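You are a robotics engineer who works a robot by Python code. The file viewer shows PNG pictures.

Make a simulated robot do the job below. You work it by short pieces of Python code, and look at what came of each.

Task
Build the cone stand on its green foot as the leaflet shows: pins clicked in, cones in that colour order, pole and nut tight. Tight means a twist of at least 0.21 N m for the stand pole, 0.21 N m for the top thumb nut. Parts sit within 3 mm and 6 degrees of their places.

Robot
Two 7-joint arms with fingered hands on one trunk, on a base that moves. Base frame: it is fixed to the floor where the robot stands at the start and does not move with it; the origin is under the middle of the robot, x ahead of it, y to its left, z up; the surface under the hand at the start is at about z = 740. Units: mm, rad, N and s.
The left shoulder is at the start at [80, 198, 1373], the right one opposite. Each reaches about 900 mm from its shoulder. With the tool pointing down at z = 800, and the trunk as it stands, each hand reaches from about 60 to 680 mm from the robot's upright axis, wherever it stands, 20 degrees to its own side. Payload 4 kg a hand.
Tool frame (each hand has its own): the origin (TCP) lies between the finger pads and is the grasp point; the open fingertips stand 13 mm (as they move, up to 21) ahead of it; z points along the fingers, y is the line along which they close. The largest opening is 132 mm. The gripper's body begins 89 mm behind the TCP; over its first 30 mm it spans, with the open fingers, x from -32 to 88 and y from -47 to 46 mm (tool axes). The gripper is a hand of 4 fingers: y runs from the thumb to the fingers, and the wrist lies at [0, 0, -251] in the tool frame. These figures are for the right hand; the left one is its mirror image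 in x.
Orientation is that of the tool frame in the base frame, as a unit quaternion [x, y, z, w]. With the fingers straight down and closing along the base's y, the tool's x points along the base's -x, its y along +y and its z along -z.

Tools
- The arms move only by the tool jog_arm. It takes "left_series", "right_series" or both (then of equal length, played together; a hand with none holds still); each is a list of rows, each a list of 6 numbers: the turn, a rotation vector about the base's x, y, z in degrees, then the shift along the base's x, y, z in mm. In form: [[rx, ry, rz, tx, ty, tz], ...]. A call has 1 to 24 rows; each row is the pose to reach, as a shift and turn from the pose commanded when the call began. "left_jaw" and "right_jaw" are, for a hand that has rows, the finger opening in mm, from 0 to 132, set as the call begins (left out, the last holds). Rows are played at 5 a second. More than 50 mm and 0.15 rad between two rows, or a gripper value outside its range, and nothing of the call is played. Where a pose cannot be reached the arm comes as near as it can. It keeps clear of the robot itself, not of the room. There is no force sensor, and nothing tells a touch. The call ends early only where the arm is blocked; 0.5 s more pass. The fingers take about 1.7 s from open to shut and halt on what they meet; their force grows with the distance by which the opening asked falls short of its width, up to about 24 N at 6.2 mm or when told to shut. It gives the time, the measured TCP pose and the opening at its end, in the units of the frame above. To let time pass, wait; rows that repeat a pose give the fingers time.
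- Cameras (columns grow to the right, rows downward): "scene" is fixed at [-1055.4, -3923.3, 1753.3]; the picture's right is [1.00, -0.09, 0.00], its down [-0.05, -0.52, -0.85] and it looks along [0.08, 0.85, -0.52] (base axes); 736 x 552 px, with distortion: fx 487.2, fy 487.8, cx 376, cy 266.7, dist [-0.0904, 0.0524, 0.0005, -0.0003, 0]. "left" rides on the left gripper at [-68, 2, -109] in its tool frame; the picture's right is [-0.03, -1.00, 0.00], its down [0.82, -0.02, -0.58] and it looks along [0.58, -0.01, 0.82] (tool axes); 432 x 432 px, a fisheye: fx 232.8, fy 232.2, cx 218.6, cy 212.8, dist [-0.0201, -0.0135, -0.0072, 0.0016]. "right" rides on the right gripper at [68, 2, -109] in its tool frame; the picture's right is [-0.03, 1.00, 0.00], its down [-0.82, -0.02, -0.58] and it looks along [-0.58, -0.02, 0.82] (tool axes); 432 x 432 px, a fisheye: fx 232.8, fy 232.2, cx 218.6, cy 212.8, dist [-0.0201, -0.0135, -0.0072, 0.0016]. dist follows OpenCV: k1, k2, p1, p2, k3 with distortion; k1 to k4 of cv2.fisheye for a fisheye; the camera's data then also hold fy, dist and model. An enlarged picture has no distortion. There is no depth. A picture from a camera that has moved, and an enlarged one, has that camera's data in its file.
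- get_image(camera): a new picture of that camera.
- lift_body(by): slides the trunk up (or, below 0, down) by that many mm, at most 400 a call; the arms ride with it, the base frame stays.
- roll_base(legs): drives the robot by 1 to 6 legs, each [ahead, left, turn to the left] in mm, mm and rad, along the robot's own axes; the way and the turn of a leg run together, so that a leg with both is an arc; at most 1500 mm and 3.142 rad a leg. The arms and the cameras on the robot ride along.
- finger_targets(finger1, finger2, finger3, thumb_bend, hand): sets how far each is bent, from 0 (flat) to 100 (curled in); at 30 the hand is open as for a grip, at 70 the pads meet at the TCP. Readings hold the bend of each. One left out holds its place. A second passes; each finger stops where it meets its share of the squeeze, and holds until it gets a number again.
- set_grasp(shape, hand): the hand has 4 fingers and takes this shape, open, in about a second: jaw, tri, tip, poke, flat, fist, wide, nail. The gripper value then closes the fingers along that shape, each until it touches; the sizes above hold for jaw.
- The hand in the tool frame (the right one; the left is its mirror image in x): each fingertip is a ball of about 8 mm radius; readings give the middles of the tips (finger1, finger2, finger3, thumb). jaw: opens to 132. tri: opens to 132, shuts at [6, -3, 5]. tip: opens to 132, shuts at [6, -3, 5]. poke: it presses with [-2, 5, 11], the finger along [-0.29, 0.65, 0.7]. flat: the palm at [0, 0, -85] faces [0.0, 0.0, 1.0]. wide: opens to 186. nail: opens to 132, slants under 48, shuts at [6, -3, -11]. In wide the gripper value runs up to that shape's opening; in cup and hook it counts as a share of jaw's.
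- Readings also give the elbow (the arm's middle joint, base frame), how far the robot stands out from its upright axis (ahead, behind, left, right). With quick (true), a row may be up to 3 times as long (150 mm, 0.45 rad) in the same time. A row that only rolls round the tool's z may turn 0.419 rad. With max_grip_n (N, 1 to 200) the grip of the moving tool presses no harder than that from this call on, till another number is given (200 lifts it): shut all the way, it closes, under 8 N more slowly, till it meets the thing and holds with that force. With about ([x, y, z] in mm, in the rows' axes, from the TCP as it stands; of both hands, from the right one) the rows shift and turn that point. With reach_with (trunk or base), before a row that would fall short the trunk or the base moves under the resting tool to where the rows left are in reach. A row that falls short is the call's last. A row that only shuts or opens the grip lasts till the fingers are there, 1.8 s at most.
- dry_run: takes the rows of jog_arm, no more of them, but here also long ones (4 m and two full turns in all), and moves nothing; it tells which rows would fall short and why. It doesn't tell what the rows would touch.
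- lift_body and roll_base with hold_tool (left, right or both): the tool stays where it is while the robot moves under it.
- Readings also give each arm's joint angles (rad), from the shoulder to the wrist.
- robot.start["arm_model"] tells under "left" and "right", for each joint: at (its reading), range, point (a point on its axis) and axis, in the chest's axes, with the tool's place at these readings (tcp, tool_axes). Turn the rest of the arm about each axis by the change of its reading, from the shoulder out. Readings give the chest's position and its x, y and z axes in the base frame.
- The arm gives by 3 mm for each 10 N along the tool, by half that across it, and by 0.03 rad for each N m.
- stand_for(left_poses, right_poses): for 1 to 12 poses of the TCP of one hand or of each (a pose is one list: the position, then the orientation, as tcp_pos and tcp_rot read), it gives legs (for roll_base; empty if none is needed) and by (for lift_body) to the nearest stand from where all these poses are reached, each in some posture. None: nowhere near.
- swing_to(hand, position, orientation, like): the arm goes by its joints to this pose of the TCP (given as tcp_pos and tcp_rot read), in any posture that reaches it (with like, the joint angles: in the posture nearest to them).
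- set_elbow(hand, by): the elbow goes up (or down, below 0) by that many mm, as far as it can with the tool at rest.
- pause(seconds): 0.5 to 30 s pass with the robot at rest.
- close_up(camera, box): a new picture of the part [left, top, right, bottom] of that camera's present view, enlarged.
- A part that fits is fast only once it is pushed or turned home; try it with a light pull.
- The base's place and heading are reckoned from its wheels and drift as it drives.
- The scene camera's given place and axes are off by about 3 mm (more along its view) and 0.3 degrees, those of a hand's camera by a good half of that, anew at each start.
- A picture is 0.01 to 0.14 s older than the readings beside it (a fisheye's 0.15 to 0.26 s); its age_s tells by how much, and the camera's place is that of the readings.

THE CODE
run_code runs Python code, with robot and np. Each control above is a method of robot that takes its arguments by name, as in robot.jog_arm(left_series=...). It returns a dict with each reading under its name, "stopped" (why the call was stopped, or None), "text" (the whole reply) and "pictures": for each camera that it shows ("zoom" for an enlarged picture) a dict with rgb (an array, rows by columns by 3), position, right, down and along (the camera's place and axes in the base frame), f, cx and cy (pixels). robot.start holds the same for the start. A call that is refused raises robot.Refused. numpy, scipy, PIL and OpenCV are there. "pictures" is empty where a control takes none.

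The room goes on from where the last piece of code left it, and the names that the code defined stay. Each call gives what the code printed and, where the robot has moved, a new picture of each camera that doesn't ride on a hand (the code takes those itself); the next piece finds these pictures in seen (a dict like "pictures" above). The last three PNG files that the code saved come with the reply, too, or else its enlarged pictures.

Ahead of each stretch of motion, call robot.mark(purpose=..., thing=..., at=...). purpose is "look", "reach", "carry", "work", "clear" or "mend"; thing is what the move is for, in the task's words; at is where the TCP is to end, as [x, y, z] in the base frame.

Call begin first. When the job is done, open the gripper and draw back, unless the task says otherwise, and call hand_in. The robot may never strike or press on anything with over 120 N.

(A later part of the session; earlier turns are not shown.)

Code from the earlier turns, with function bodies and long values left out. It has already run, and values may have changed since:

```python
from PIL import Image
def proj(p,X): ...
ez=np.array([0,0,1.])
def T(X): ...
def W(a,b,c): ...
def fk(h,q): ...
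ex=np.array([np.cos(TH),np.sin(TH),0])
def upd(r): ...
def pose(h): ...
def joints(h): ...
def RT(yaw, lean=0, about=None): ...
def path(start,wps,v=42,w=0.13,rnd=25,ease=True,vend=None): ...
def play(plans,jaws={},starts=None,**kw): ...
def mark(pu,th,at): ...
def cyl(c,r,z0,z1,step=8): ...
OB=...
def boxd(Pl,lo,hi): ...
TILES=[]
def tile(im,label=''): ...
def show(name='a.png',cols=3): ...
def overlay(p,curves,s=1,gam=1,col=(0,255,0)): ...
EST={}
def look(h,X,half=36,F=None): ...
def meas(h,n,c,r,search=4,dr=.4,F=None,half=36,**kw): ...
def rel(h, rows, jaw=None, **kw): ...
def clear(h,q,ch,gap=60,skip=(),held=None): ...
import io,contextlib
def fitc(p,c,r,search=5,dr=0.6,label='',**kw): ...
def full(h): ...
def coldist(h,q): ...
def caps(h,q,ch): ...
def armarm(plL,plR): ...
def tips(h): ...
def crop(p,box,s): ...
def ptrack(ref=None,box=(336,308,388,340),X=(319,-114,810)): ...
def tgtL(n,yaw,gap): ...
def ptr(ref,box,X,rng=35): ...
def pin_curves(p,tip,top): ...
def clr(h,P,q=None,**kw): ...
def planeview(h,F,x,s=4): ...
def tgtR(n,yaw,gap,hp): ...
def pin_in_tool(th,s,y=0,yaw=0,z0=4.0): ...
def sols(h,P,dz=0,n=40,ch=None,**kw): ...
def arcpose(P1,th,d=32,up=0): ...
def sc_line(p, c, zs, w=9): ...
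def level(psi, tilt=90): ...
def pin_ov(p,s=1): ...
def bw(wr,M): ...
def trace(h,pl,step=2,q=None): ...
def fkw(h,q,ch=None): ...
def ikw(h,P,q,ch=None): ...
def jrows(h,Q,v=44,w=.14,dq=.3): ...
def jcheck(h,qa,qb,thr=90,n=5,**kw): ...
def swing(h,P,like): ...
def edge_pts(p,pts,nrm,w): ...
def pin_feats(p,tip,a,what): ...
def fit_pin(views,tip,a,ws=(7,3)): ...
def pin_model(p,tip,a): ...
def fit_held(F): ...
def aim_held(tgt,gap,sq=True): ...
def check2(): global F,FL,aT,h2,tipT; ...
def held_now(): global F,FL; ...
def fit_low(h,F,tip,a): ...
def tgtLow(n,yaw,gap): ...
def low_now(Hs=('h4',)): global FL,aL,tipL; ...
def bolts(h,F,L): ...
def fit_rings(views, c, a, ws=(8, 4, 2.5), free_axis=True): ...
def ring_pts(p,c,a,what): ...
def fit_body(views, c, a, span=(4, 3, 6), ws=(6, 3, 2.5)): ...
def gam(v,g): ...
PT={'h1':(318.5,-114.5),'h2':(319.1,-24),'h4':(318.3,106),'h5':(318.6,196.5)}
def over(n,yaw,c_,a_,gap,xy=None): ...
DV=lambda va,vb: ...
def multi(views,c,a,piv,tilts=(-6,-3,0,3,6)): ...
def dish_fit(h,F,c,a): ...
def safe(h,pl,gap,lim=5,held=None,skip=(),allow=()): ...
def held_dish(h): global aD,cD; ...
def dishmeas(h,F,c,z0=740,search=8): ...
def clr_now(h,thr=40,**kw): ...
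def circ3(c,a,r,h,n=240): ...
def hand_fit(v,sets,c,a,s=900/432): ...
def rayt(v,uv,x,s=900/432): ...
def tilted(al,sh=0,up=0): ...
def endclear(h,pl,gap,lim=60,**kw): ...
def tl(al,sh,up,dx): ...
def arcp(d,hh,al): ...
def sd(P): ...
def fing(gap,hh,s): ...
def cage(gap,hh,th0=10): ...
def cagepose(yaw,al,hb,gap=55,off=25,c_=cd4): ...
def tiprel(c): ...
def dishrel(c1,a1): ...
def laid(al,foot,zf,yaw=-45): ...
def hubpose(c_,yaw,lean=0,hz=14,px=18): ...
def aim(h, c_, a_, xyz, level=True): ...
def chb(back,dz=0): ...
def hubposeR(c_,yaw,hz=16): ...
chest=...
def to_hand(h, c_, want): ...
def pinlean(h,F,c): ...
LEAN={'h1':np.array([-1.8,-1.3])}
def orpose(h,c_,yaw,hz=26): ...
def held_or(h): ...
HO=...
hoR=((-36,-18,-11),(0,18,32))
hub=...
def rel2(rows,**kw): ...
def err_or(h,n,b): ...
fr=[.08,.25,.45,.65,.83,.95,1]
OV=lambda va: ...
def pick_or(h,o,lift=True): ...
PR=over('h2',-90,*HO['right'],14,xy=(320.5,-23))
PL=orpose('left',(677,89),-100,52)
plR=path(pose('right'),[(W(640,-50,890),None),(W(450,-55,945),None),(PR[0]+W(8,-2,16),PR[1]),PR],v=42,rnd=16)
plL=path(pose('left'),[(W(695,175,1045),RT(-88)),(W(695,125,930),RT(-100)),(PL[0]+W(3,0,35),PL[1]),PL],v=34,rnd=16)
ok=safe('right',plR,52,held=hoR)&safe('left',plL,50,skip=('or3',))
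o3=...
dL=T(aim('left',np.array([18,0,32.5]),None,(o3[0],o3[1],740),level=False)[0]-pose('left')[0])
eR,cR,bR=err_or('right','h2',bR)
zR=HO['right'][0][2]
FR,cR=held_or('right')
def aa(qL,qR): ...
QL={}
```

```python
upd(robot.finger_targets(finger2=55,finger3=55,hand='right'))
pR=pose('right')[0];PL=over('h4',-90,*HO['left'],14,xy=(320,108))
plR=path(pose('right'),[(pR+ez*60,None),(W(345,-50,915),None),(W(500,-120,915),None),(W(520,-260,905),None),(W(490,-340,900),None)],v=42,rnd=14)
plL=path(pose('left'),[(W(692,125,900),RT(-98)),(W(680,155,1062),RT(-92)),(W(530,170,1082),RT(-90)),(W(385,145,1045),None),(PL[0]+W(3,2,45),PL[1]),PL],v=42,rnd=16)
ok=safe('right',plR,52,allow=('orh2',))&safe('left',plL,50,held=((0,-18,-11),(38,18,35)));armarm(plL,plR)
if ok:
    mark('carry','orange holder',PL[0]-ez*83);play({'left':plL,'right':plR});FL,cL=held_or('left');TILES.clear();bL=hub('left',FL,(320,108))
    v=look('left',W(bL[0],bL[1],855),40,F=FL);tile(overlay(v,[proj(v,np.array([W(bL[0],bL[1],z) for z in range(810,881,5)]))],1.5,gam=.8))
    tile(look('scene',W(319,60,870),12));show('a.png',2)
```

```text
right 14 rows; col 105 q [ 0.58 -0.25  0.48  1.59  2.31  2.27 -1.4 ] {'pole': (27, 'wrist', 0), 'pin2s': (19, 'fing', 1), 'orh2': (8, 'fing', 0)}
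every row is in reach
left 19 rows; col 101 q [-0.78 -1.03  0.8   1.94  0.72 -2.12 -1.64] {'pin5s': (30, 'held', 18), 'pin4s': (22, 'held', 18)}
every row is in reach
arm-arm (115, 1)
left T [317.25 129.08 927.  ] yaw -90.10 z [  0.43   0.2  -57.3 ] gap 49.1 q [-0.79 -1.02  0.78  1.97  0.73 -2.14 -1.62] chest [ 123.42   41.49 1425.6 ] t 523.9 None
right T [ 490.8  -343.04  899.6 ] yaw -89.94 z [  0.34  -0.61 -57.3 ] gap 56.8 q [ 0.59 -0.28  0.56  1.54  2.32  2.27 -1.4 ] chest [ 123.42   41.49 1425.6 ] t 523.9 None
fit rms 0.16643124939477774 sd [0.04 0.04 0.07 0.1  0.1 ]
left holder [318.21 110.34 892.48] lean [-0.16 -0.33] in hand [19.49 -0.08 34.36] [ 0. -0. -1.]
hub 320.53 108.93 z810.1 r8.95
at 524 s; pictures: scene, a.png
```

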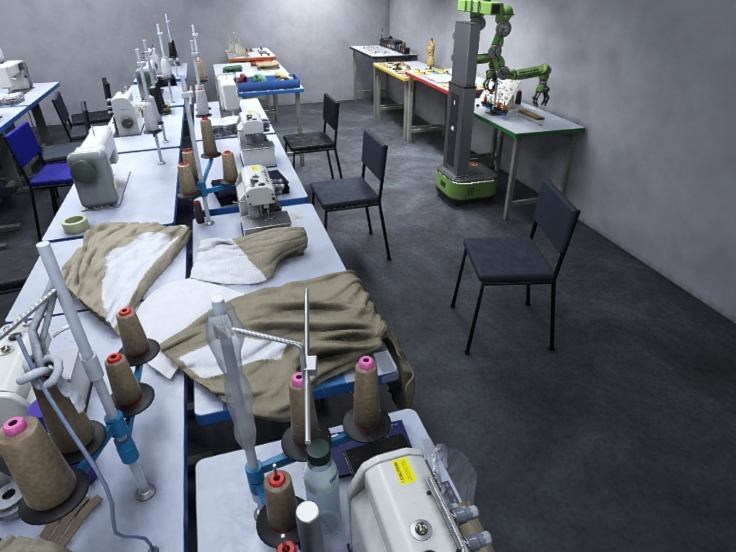

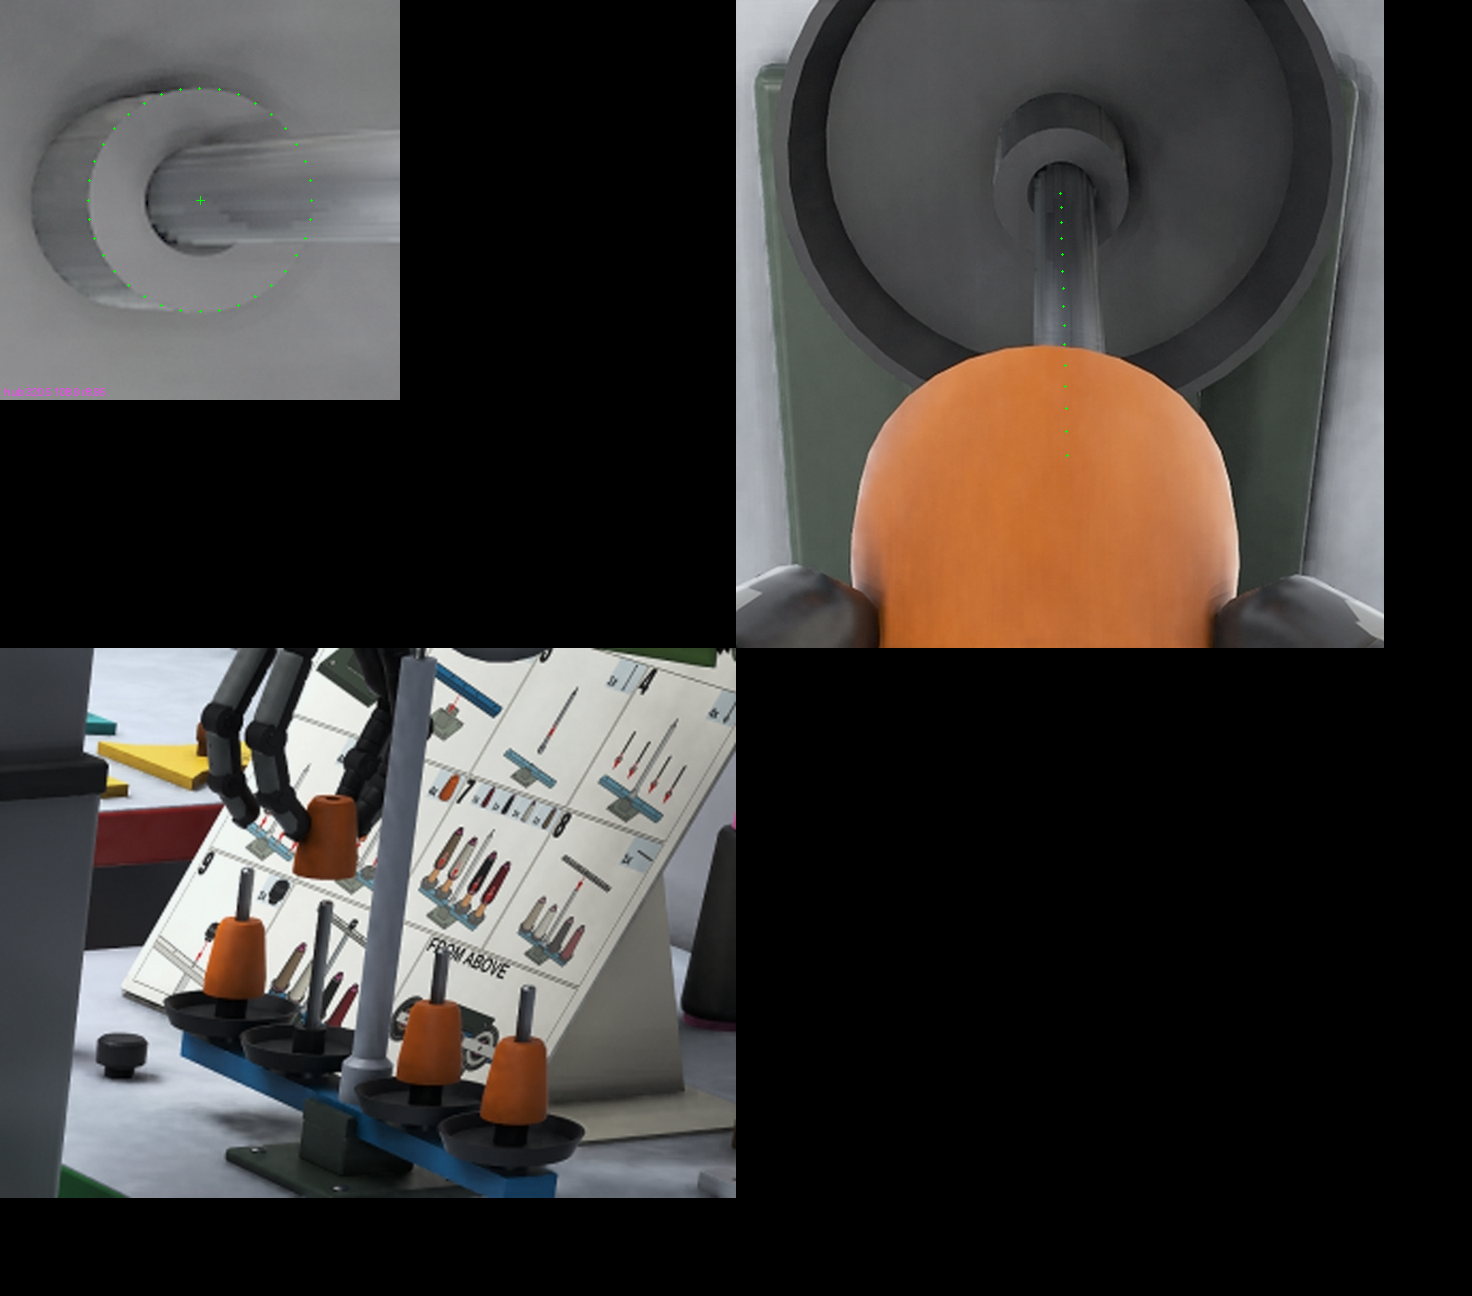

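```python
LEAN['h4']=np.array([.7,0]);eL=bL[:2]+LEAN['h4']-cL[:2]
rel2({'left':[[*eL*.8,(884-cL[2])*.5],[*eL,884-cL[2]]]});eL,cL,bL=err_or('left','h4',bL);zL=HO['left'][0][2]
if np.hypot(*eL)<3:
    rel2({'left':[[*eL,z] for z in (-2,-6,-10.5)]});FL,cL=held_or('left');print(HO['left'][0][2]-zL)
    if abs(HO['left'][0][2]-zL)<.6 and cL[2]<876.5 and HO['left'][1][2]<-.998:
        TILES.clear();rel2({'left':[[-.5*f,0,(812.5-cL[2])*f] for f in fr]});FL,cL=held_or('left')
tile(look('scene',W(319,60,870),12));show('a.png',2)
```

```text
fit rms 0.13504908652485784 sd [0.04 0.04 0.07 0.1  0.1 ]
left holder [322.69 107.83 884.66] lean [-0.16 -0.39] in hand [19.45 -0.08 34.29] [ 0. -0. -1.]
hub 321.19 108.75 z810.1 r8.97
  err [-0.8   0.92]
fit rms 0.19698456376629014 sd [0.04 0.04 0.07 0.1  0.1 ]
left holder [321.96 109.1  874.74] lean [-0.11 -0.33] in hand [19.47 -0.04 34.35] [ 0.   -0.01 -1.  ]
0.054028203734397096
fit rms 0.2462924792284989 sd [0.04 0.05 0.09 0.1  0.1 ]
left holder [321.03 109.75 811.57] lean [-0.09 -0.24] in hand [19.55  0.07 34.5 ] [ 0.   -0.01 -1.  ]
at 529 s; pictures: scene, a.png
```

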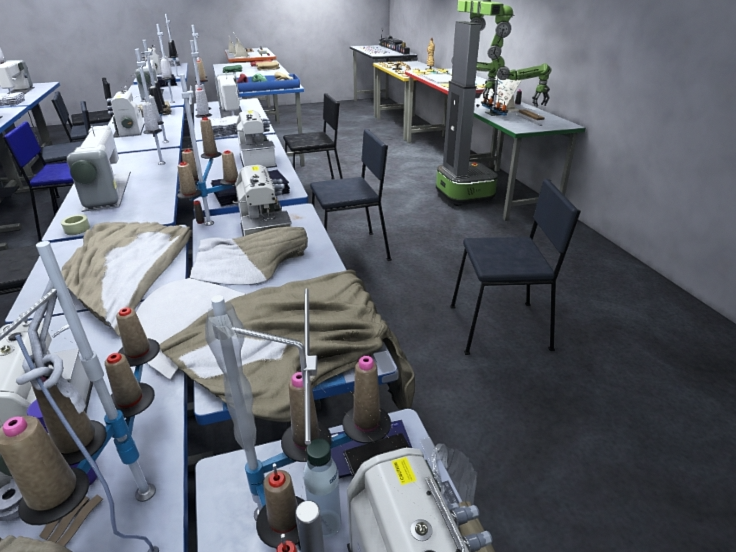

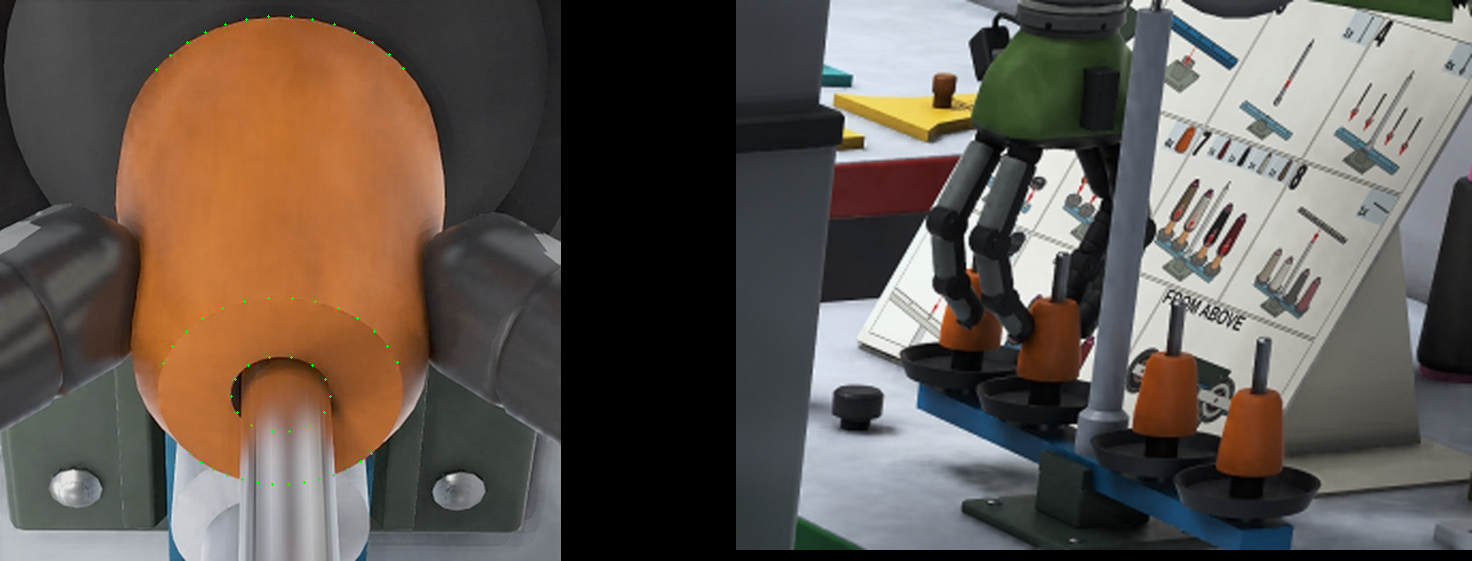

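```python
if 'clear0' not in globals(): clear0=clear
def clear(h,q,ch,gap=60,skip=(),held=None):
    res=clear0(h,q,ch,gap=gap,skip=skip,held=held);p,M,_,_=fk(h,q);p=ch[0]+ch[1]@p;M=ch[1]@M
    for n in res:
        Pl=(OB[n]-p)@M;Pl[:,0]*=(1 if h=='right' else -1);d=boxd(Pl,(-52,-10,-134),(-30,10,-98)).min()
        if d<res[n][0]:res[n]=(d,'box')
    return res
OB['orh4']=cyl(PT['h4'],17,810,851);h='left'
pr,Mr=pose(h);Pc=(W(727.5,316,905),RT(60))
pl=path((pr,Mr),[(pr+ez*70,None),(W(345,135,985),RT(-75)),(W(420,150,1050),RT(-45)),(W(570,200,1066),RT(0)),(W(700,285,1030),RT(40)),(Pc[0]+ez*45,RT(58)),Pc],v=42,w=.145,rnd=14)
if safe(h,pl,70,allow=('orh4',)):
    mark('clear','orange holder',pr+ez*70);upd(robot.finger_targets(finger2=55,finger3=55,hand=h))
    play({h:pl[:3]});mark('reach','black cone',W(727.5,316,841));play({h:pl[3:]},{h:70},starts={h:pl[2]},max_grip_n=200)
    F=full(h);cb_=meas(h,'black',(727.5,316,867),8,search=8,dr=.6,F=F);tile(Image.fromarray(gam(F,.7)['rgb']).resize((864,864)));show('a.png',2)
```

```text
left 23 rows; col 93 q [ 0.14  0.41  0.65  0.43  0.56 -1.79 -0.11] {'wall': (23, 'fing', 22), 'pole': (26, 'box', 1), 'black': (29, 'fing', 22), 'pin4s': (27, 'fing', 0), 'orh4': (15, 'fing', 0)}
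every row is in reach
left T [331.45 131.07 943.9 ] yaw -84.05 z [  0.4   -0.11 -57.3 ] gap 49.1 q [-0.71 -0.99  0.8   2.    0.81 -2.27 -1.51] chest [ 124.45   41.97 1422.8 ] t 531.6 None
left T [727.19 314.65 903.1 ] yaw 59.90 z [  0.16   0.2  -57.3 ] gap 69.1 q [ 0.13  0.39  0.65  0.47  0.56 -1.81 -0.1 ] chest [ 126.45   41.72 1423.6 ] t 536.1 None
black 732.67 315.19 z867.0 r7.84
at 537 s; pictures: scene, a.png
```

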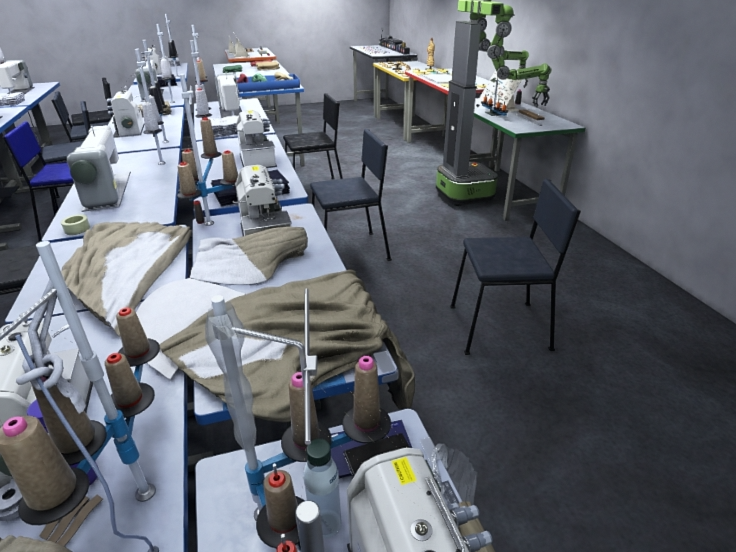

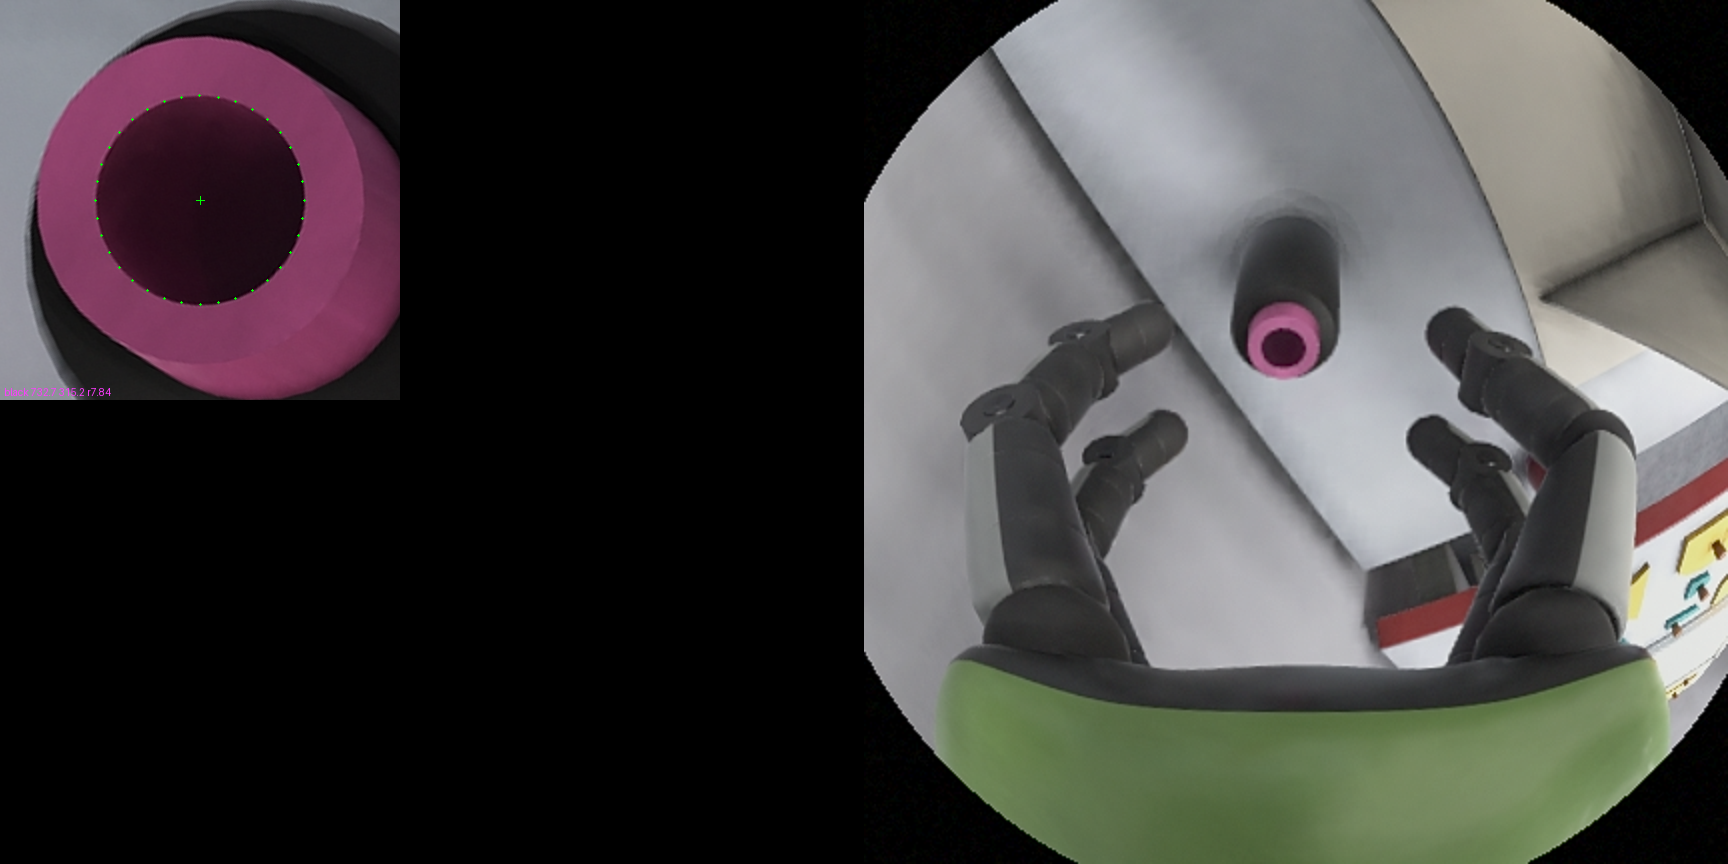

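```python
P=aim(h,np.array([0,0,102.]),None,(cb_[0]-.3,cb_[1]-.5,740),level=False);pl=path(pose(h),[(P[0]+ez*35,P[1]),P],v=24,rnd=6)
if safe(h,pl,69,skip=('black',)):
    play({h:pl});F=full(h);m2=meas(h,'black',cb_,8,search=5,dr=.6,F=F,half=40)
    v=gam(look(h,W(cb_[0],cb_[1],822),105,F=F),.6);c0=W(m2[0],m2[1],740)
    tile(overlay(v,[proj(v,circ3(c0,ez+0*ex,r_,h_,48)) for r_,h_ in ((27.5,8),(20.5,110),(12.2,127))],2));show('a.png',2);print(T(F['position']))
```

```text
left 5 rows; col 220 q [ 0.13  0.6   0.32  0.37  0.45 -1.53 -0.21] {'wall': (18, 'fing', 4)}
every row is in reach
left T [732.2  314.13 840.6 ] yaw 59.90 z [  0.16   0.2  -57.3 ] gap 69.1 q [ 0.13  0.58  0.34  0.37  0.45 -1.54 -0.21] chest [ 126.71   41.97 1423.6 ] t 538.1 None
black 731.23 315.46 z867.0 r7.74
[697.55 254.47 950.98]
at 539 s; pictures: scene, a.png
```

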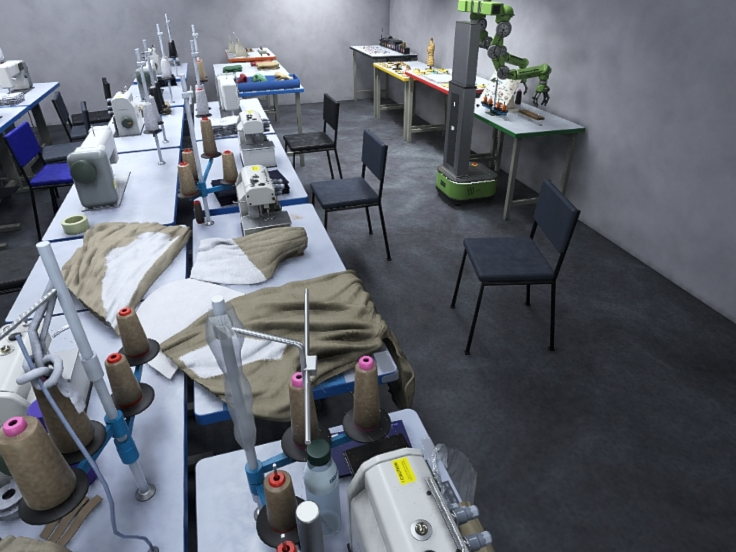

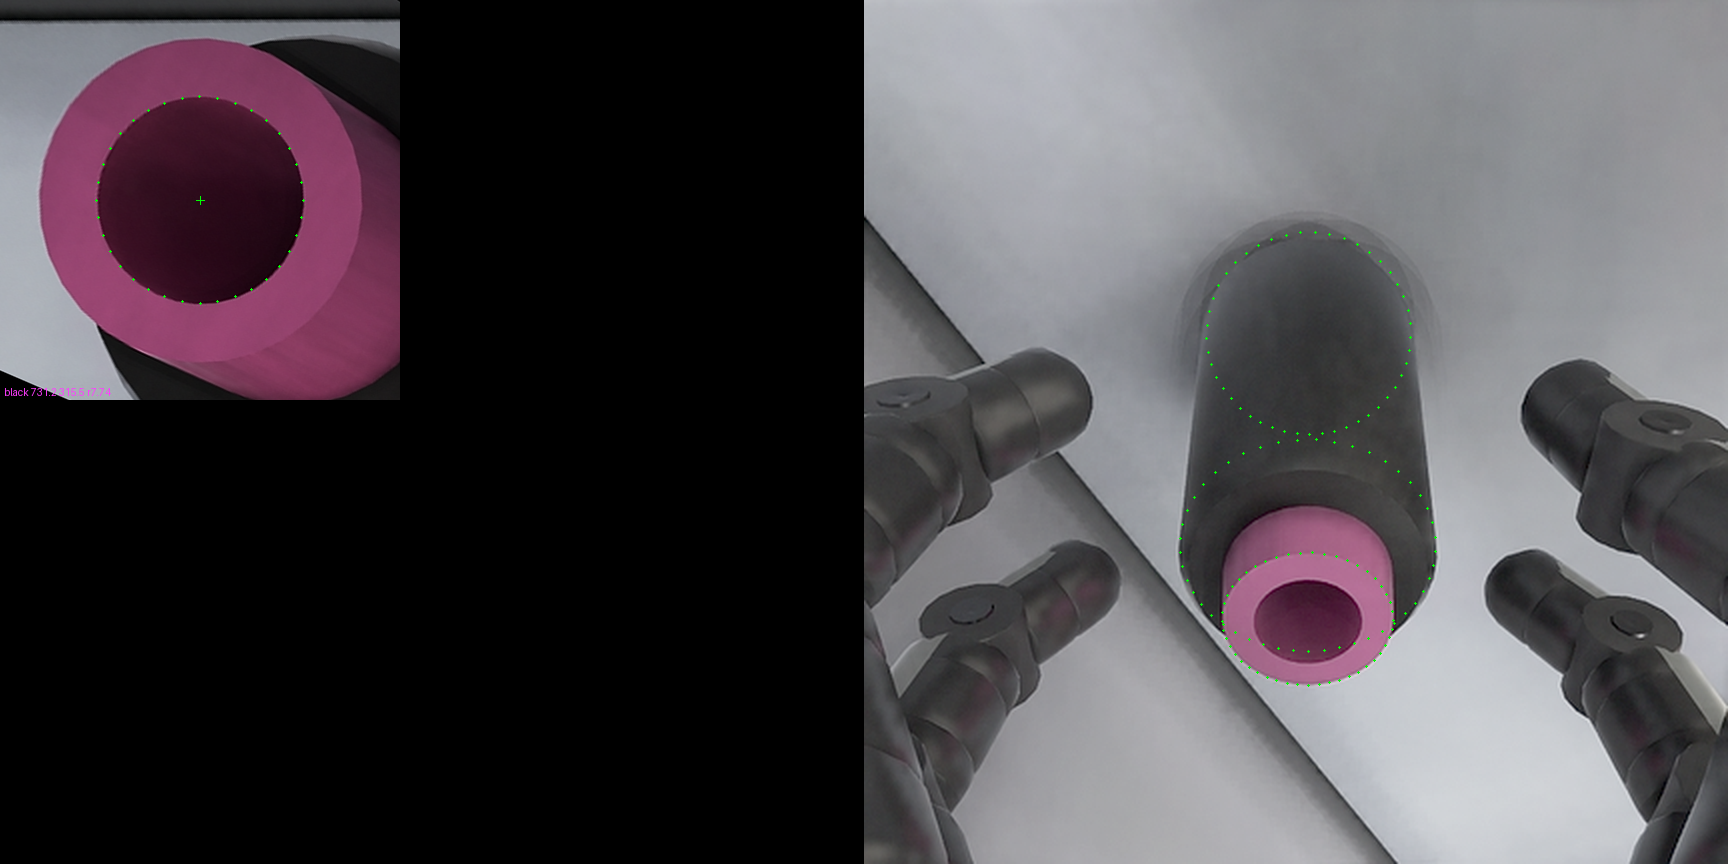

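```python
CV=lambda va:[(va,[('arc',8.0,124.5,(-170,170)),('arc',12.45,124.5,(-70,70)),('arc',12.45,124.5,(140,220)),('arc',27.3,6,(-60,60))])]
HC=[np.array([0,0,101.]),np.array([0,0,-1.])]
def held_cone(h,g=.7):
    Fh=full(h);p0,M=EST[h];c,a=p0+M@HC[0],M@HC[1];va=gam(look(h,c+a*88,72,F=Fh),g);vt=gam(look(h,c+a*124.5,32,F=Fh),g);n0=len(TILES);wh=CV(va)[0][1]
    with contextlib.redirect_stdout(io.StringIO()): c2_,a2=fit_body([(vt,wh[:3])],c,a)
    del TILES[n0:];c=c2_+124.5*a2-124.5*a
    c,a=multi([(vt,wh[:3]),(va,wh[3:])],c,a,124.5,tilts=(-4,-2,-1,0,1,2,4));HC[:]=[M.T@(c-p0),M.T@a];print(h,'cone',T(c),'lean',np.degrees(T(a))[:2],'in hand',*HC);return Fh,T(c)
rel(h,[[.4,2.3,0]],jaw=50);HC[0]=EST[h][1].T@(W(732.6,316.9,740)-EST[h][0]-W(.4,2.3,0));held_cone(h);show('a.png',2)
```

```text
left T [733.1  314.95 842.9 ] yaw 59.90 z [  0.21   0.09 -57.3 ] gap 49.7 q [ 0.13  0.58  0.35  0.38  0.45 -1.54 -0.21] chest [ 126.81   41.95 1423.5 ] t 540.0 None
camera/readings differ [-3.82  1.97  0.36]
fit rms 0.20578643550598064 sd [0.13 0.07 0.05 0.1  0.05]
left cone [733.12 315.42 740.62] lean [-0.2   0.38] in hand [ -0.07   1.5  102.36] [ 0.01 -0.   -1.  ]
at 541 s; pictures: scene, a.png
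```

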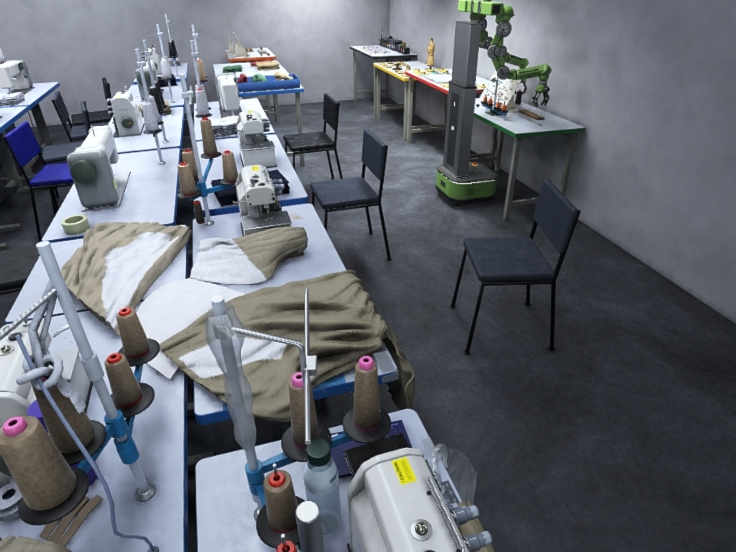

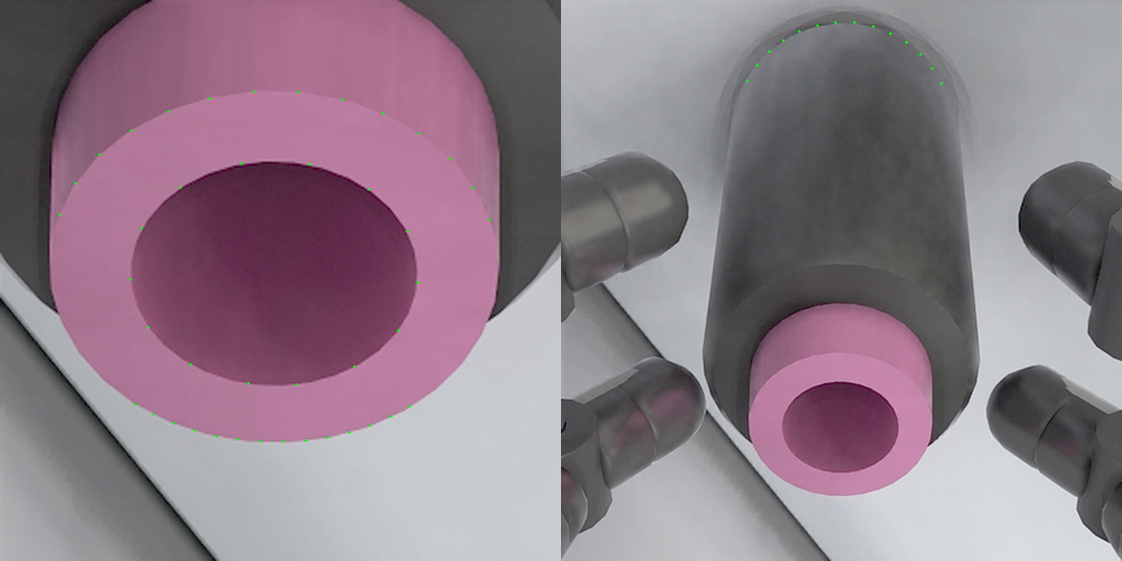

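```python
rel(h,[[0,0,0]],jaw=16,max_grip_n=18);tips(h)
mark('carry','black cone',W(320,-23,900));rel(h,[[0,0,z] for z in (6,16,28)]);tips(h);held_cone(h);show('a.png',2)
```

```text
left T [733.34 315.1  842.5 ] yaw 59.90 z [  0.16   0.2  -57.3 ] gap 24.4 q [ 0.13  0.58  0.34  0.37  0.45 -1.54 -0.21] chest [ 126.92   42.02 1423.6 ] t 541.8 None
left tips [[-18.1, 17.0, 4.4], [18.2, 17.3, 3.6], [17.5, -17.3, 4.6], [-18.4, -16.9, 4.1]]
left T [730.79 316.5  870.9 ] yaw 59.90 z [  0.27   0.24 -57.3 ] gap 23.7 q [ 0.13  0.48  0.5   0.42  0.5  -1.67 -0.16] chest [ 126.59   41.9  1423.6 ] t 542.9 None
left tips [[-18.1, 17.0, 4.4], [18.2, 17.3, 3.6], [17.5, -17.3, 4.6], [-18.4, -16.9, 4.1]]
fit rms 0.26177903138792347 sd [0.11 0.1  0.05 0.1  0.05]
left cone [730.07 316.88 769.98] lean [-0.4  -0.01] in hand [ -0.33  -0.16 100.94] [ 0. -0. -1.]
at 543 s; pictures: scene, a.png
```

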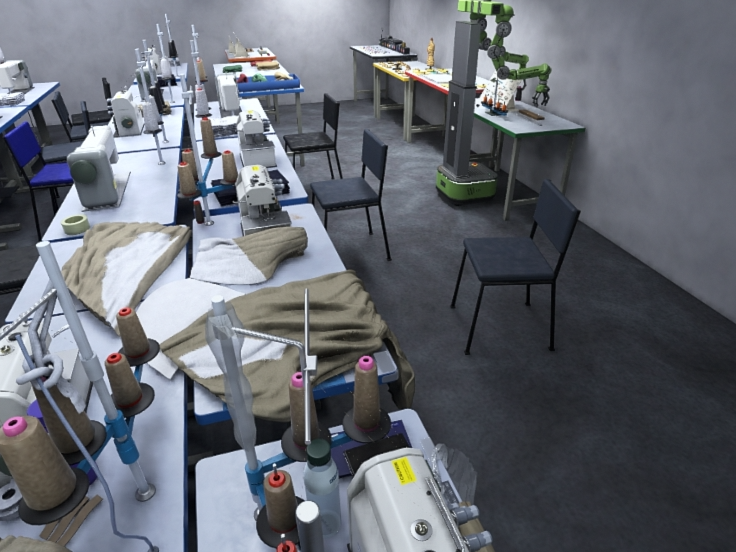

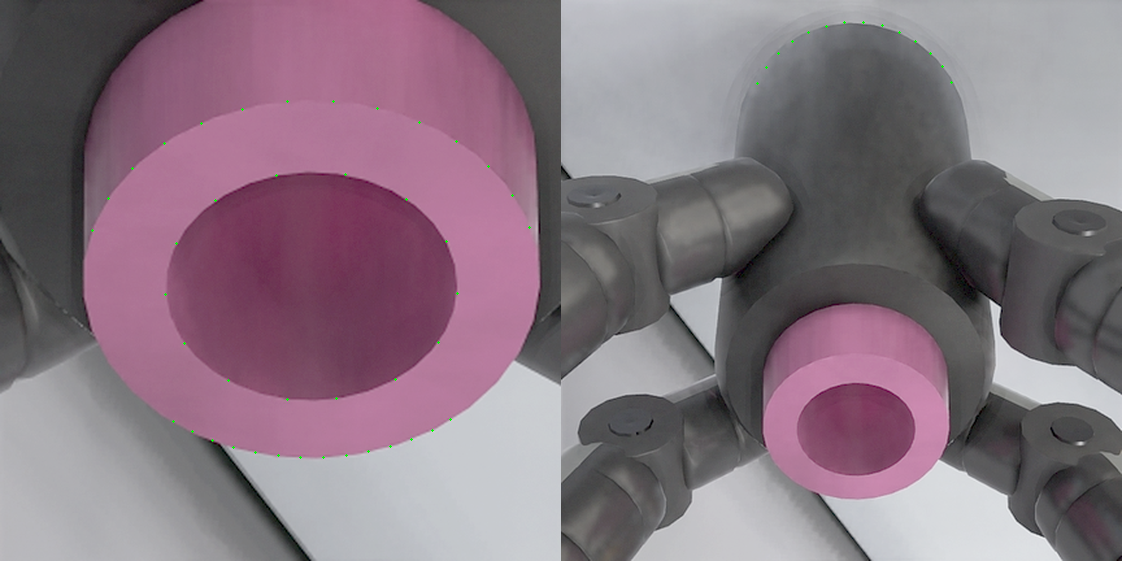

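```python
OB.pop('black');hc=((-28,-28,-24),(28,28,102))
Pe=over('h2',62,*HC,14,xy=(320.5,-22))
pl=path(pose(h),[(W(715,200,905),None),(W(680,-10,950),None),(W(470,-40,1003),Pe[1]),(Pe[0]+W(10,-1,8),Pe[1]),Pe],v=42,rnd=22)
ok=safe(h,pl,26,held=hc);armarm(pl,[pose('right')])
if ok:
    play({h:pl});F,cc=held_cone(h);TILES.clear();tile(Image.fromarray(gam(F,.7)['rgb']).resize((864,864)));tile(look('scene',W(319,0,920),16));show('a.png',2)
```

```text
left 19 rows; col 144 q [-1.16 -1.04  1.65  1.15  0.78 -2.21  1.44] {'wall': (29, 'wrist', 0), 'pole': (11, 'fing', 16), 'pin2s': (13, 'held', 18)}
every row is in reach
arm-arm (18, 18)
left T [323.1  -22.01 995.8 ] yaw 61.87 z [ -0.4    0.32 -57.3 ] gap 23.5 q [-1.15 -0.9   1.45  1.31  0.9  -2.38  1.54] chest [ 124.98   42.06 1424.  ] t 548.3 None
fit rms 0.3058403741057254 sd [0.14 0.08 0.05 0.11 0.06]
left cone [322.21 -22.82 894.97] lean [0.   0.29] in hand [ -0.81   0.51 101.04] [ 0.01 -0.01 -1.  ]
at 549 s; pictures: scene, a.png
```

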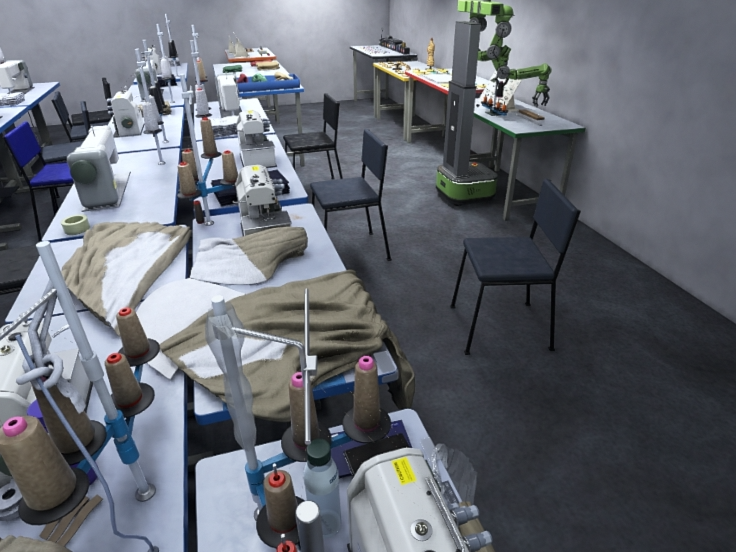

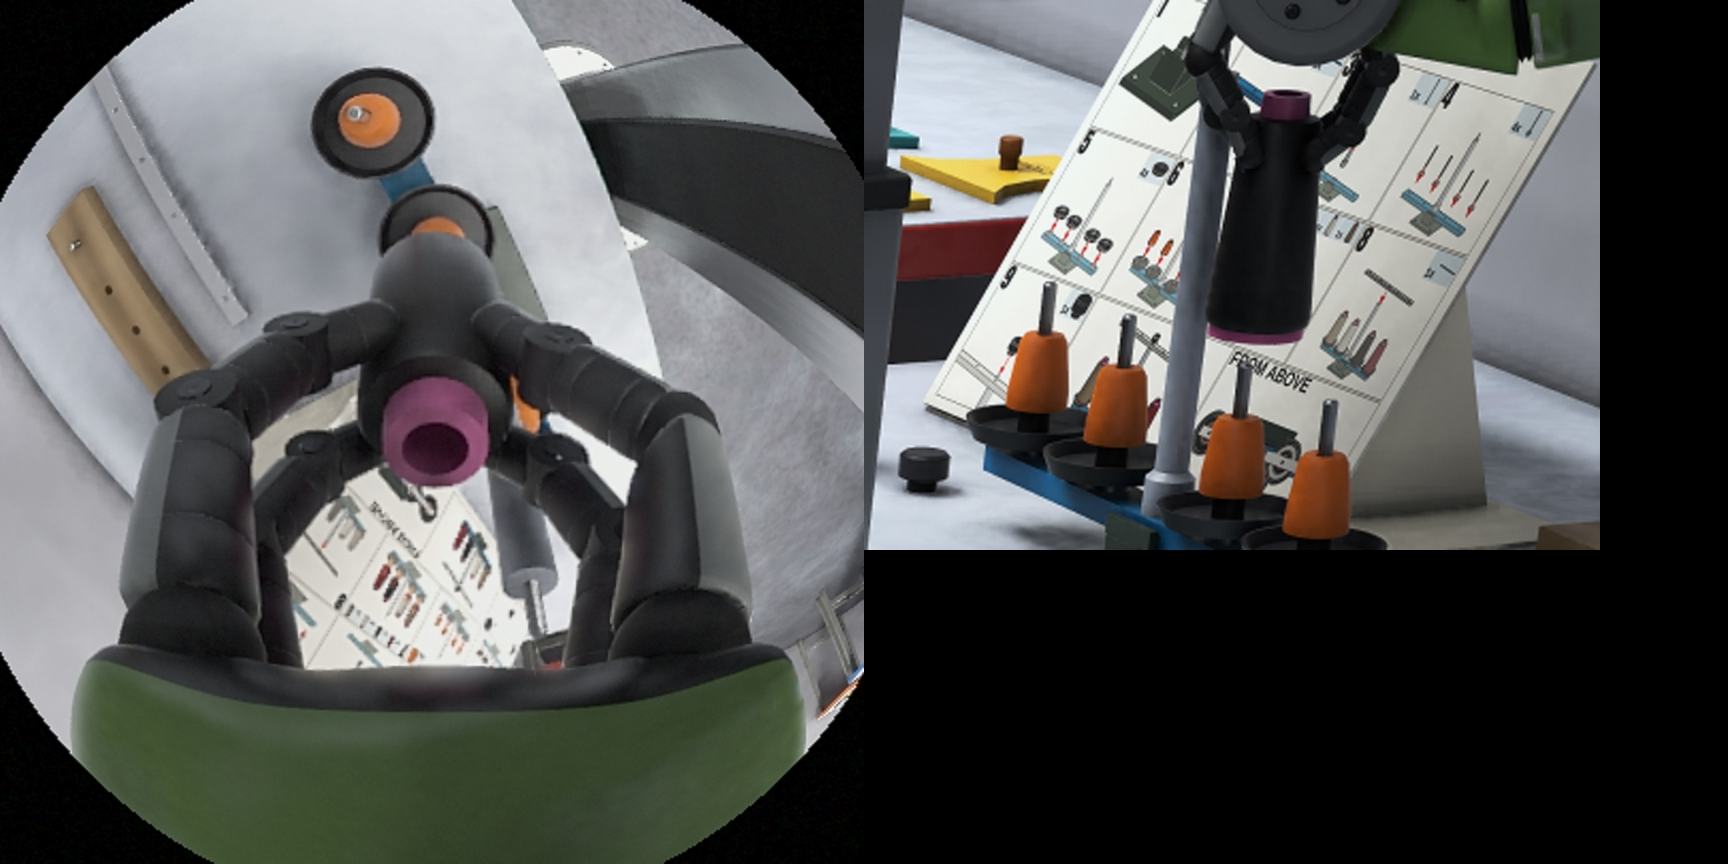

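```python
def dishrim(h,F,c,arc=(0,360)):
    v=look(h,W(c[0],c[1],803),48,F=F);return fitc(v,np.array([c[0],c[1],803.1]),39,5,.5,'rim',arc=arc,gam=.6)
def camarc(F,c,half=80):
    o=T(F['position']);a_=np.degrees(np.arctan2(o[1]-c[1],o[0]-c[0]));return (a_-half,a_+half)
r2=dishrim(h,F,(320.5,-22),camarc(F,(320.5,-22)));r1=fitc(look(h,W(319,-115,851),26,F=F),np.array([319,-114.,851]),10.9,5,.3,'or1');show('a.png',2)
e=r2[:2]-cc[:2];print(e)
```

```text
rim 320.16 -22.44 z803.1 r38.98
or1 317.75 -116.11 z851.0 r11.20
[-2.06  0.37]
at 549 s; pictures: a.png
```

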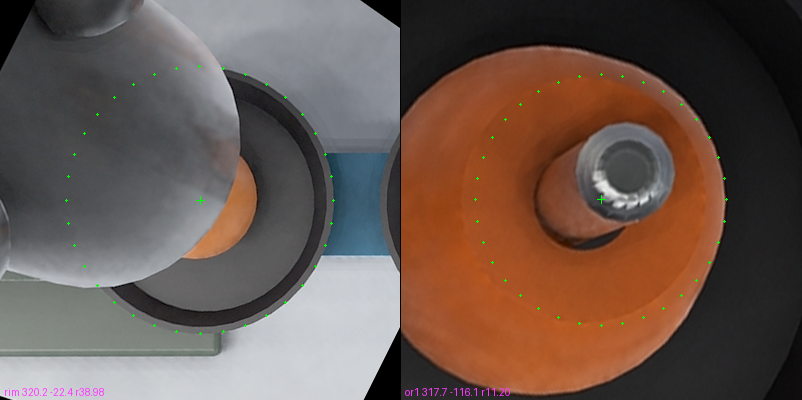

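```python
pr,Mr=pose(h);pl=path((pr,Mr),[(pr+W(e[0],e[1],-20),None),(pr+W(e[0],e[1],813-cc[2]),None)],v=18,rnd=5)
ok=safe(h,pl,26,skip=('pin2s','orh2'));armarm(pl,[pose('right')])
if ok:
    play({h:pl});F,cc=held_cone(h);tips(h);r2=dishrim(h,F,r2,camarc(F,r2));tile(look('scene',W(319,0,870),14));show('a.png',2)
```

```text
left 7 rows; col 156 q [-1.15 -0.77  1.17  1.29  0.72 -2.1   1.37] {'pole': (10, 'body', 6)}
every row is in reach
arm-arm (20, 0)
left T [321.69 -23.23 912.4 ] yaw 62.04 z [ -0.46   0.17 -57.3 ] gap 23.4 q [-1.15 -0.78  1.2   1.27  0.72 -2.09  1.37] chest [ 124.91   42.18 1424.  ] t 550.6 None
fit rms 0.24476765675177586 sd [0.11 0.07 0.05 0.09 0.05]
left cone [319.81 -23.74 812.03] lean [0.43 0.25] in hand [ -0.95  -0.14 101.21] [ 0.01 -0.   -1.  ]
left tips [[-18.1, 17.0, 4.4], [18.2, 17.3, 3.6], [18.0, -17.1, 4.4], [-18.4, -16.9, 4.1]]
rim 319.20 -22.65 z803.1 r38.84
at 551 s; pictures: scene, a.png
```

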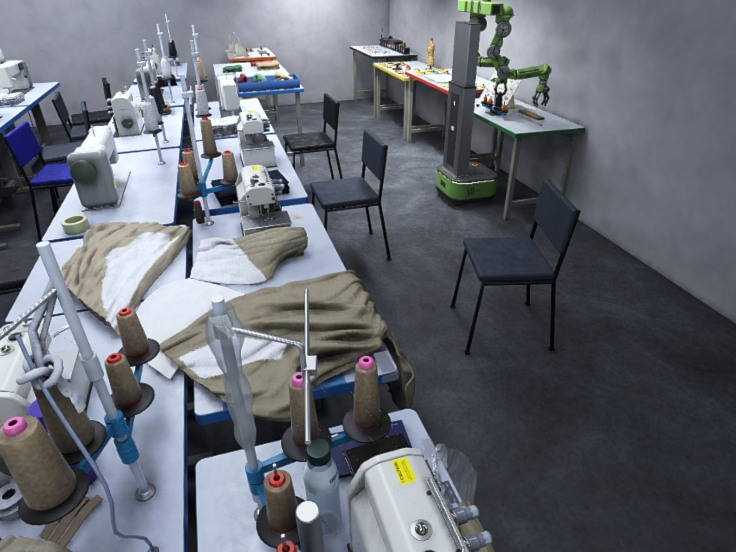

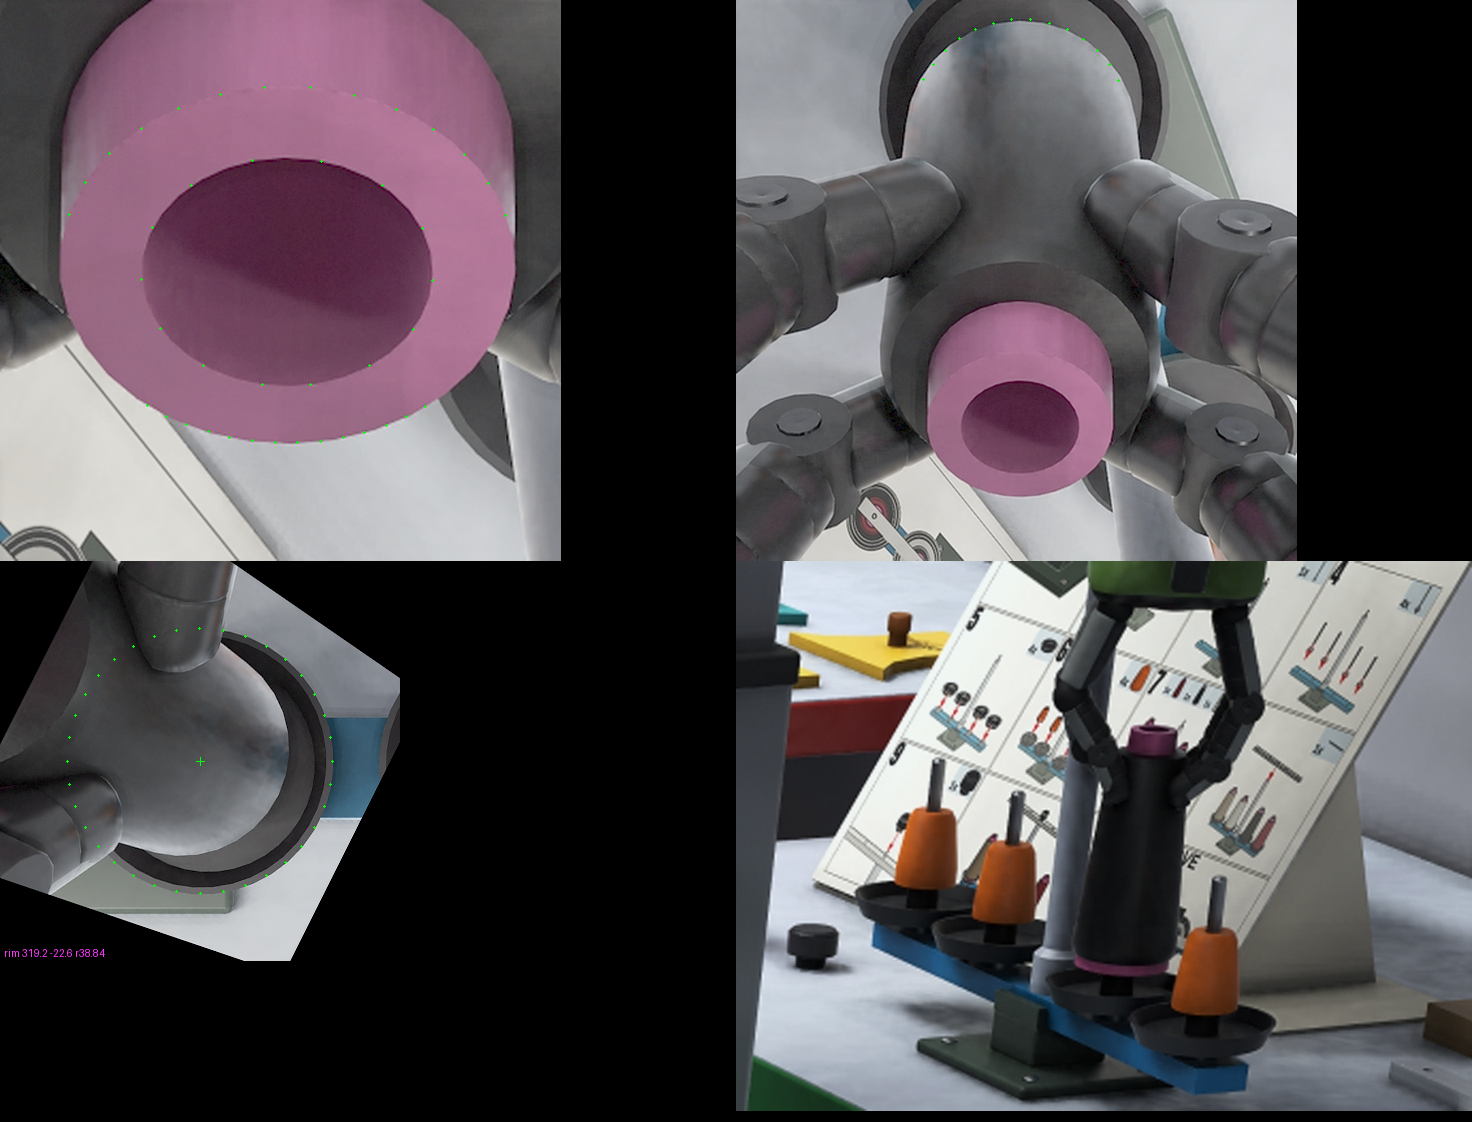

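```python
zc=HC[0][2];rel(h,[[-.8,.8,z] for z in (-4,-8,-11)]);F,cc=held_cone(h);TILES.clear();print(HC[0][2]-zc)
if HC[0][2]-zc>-.5 and cc[2]<803.5:
    rel(h,[[0,0,(795.5-cc[2])*f] for f in (.5,1)]);F,cc=held_cone(h);TILES.clear();print(HC[0][2]-zc)
tips(h);r2=dishrim(h,F,r2,camarc(F,r2));tile(look('scene',W(319,0,870),14));show('a.png',2)
```

```text
left T [320.66 -22.79 902.1 ] yaw 61.94 z [ -0.25   0.27 -57.3 ] gap 23.7 q [-1.15 -0.77  1.17  1.26  0.69 -2.05  1.35] chest [ 124.89   42.08 1424.  ] t 552.2 None
fit rms 0.2211076825708909 sd [0.13 0.06 0.04 0.1  0.05]
left cone [318.34 -22.73 801.32] lean [0.7  0.34] in hand [ -1.15  -0.43 101.28] [ 0.01  0.   -1.  ]
0.07439522199186399
left T [320.48 -22.23 897.  ] yaw 62.13 z [ -0.3    0.11 -57.3 ] gap 23.8 q [-1.15 -0.76  1.16  1.26  0.68 -2.04  1.34] chest [ 124.74   42.32 1424.1 ] t 553.6 None
fit rms 0.23695996347962495 sd [0.09 0.07 0.04 0.08 0.05]
left cone [316.82 -22.   796.63] lean [ 0.84 -0.08] in hand [ -0.92  -1.12 101.06] [ 0.01  0.01 -1.  ]
-0.14969020574832825
left tips [[-18.1, 17.0, 4.4], [18.2, 17.3, 3.6], [18.0, -17.1, 4.4], [-18.7, -16.3, 4.2]]
rim 318.78 -22.76 z803.1 r38.85
at 554 s; pictures: scene, a.png
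```

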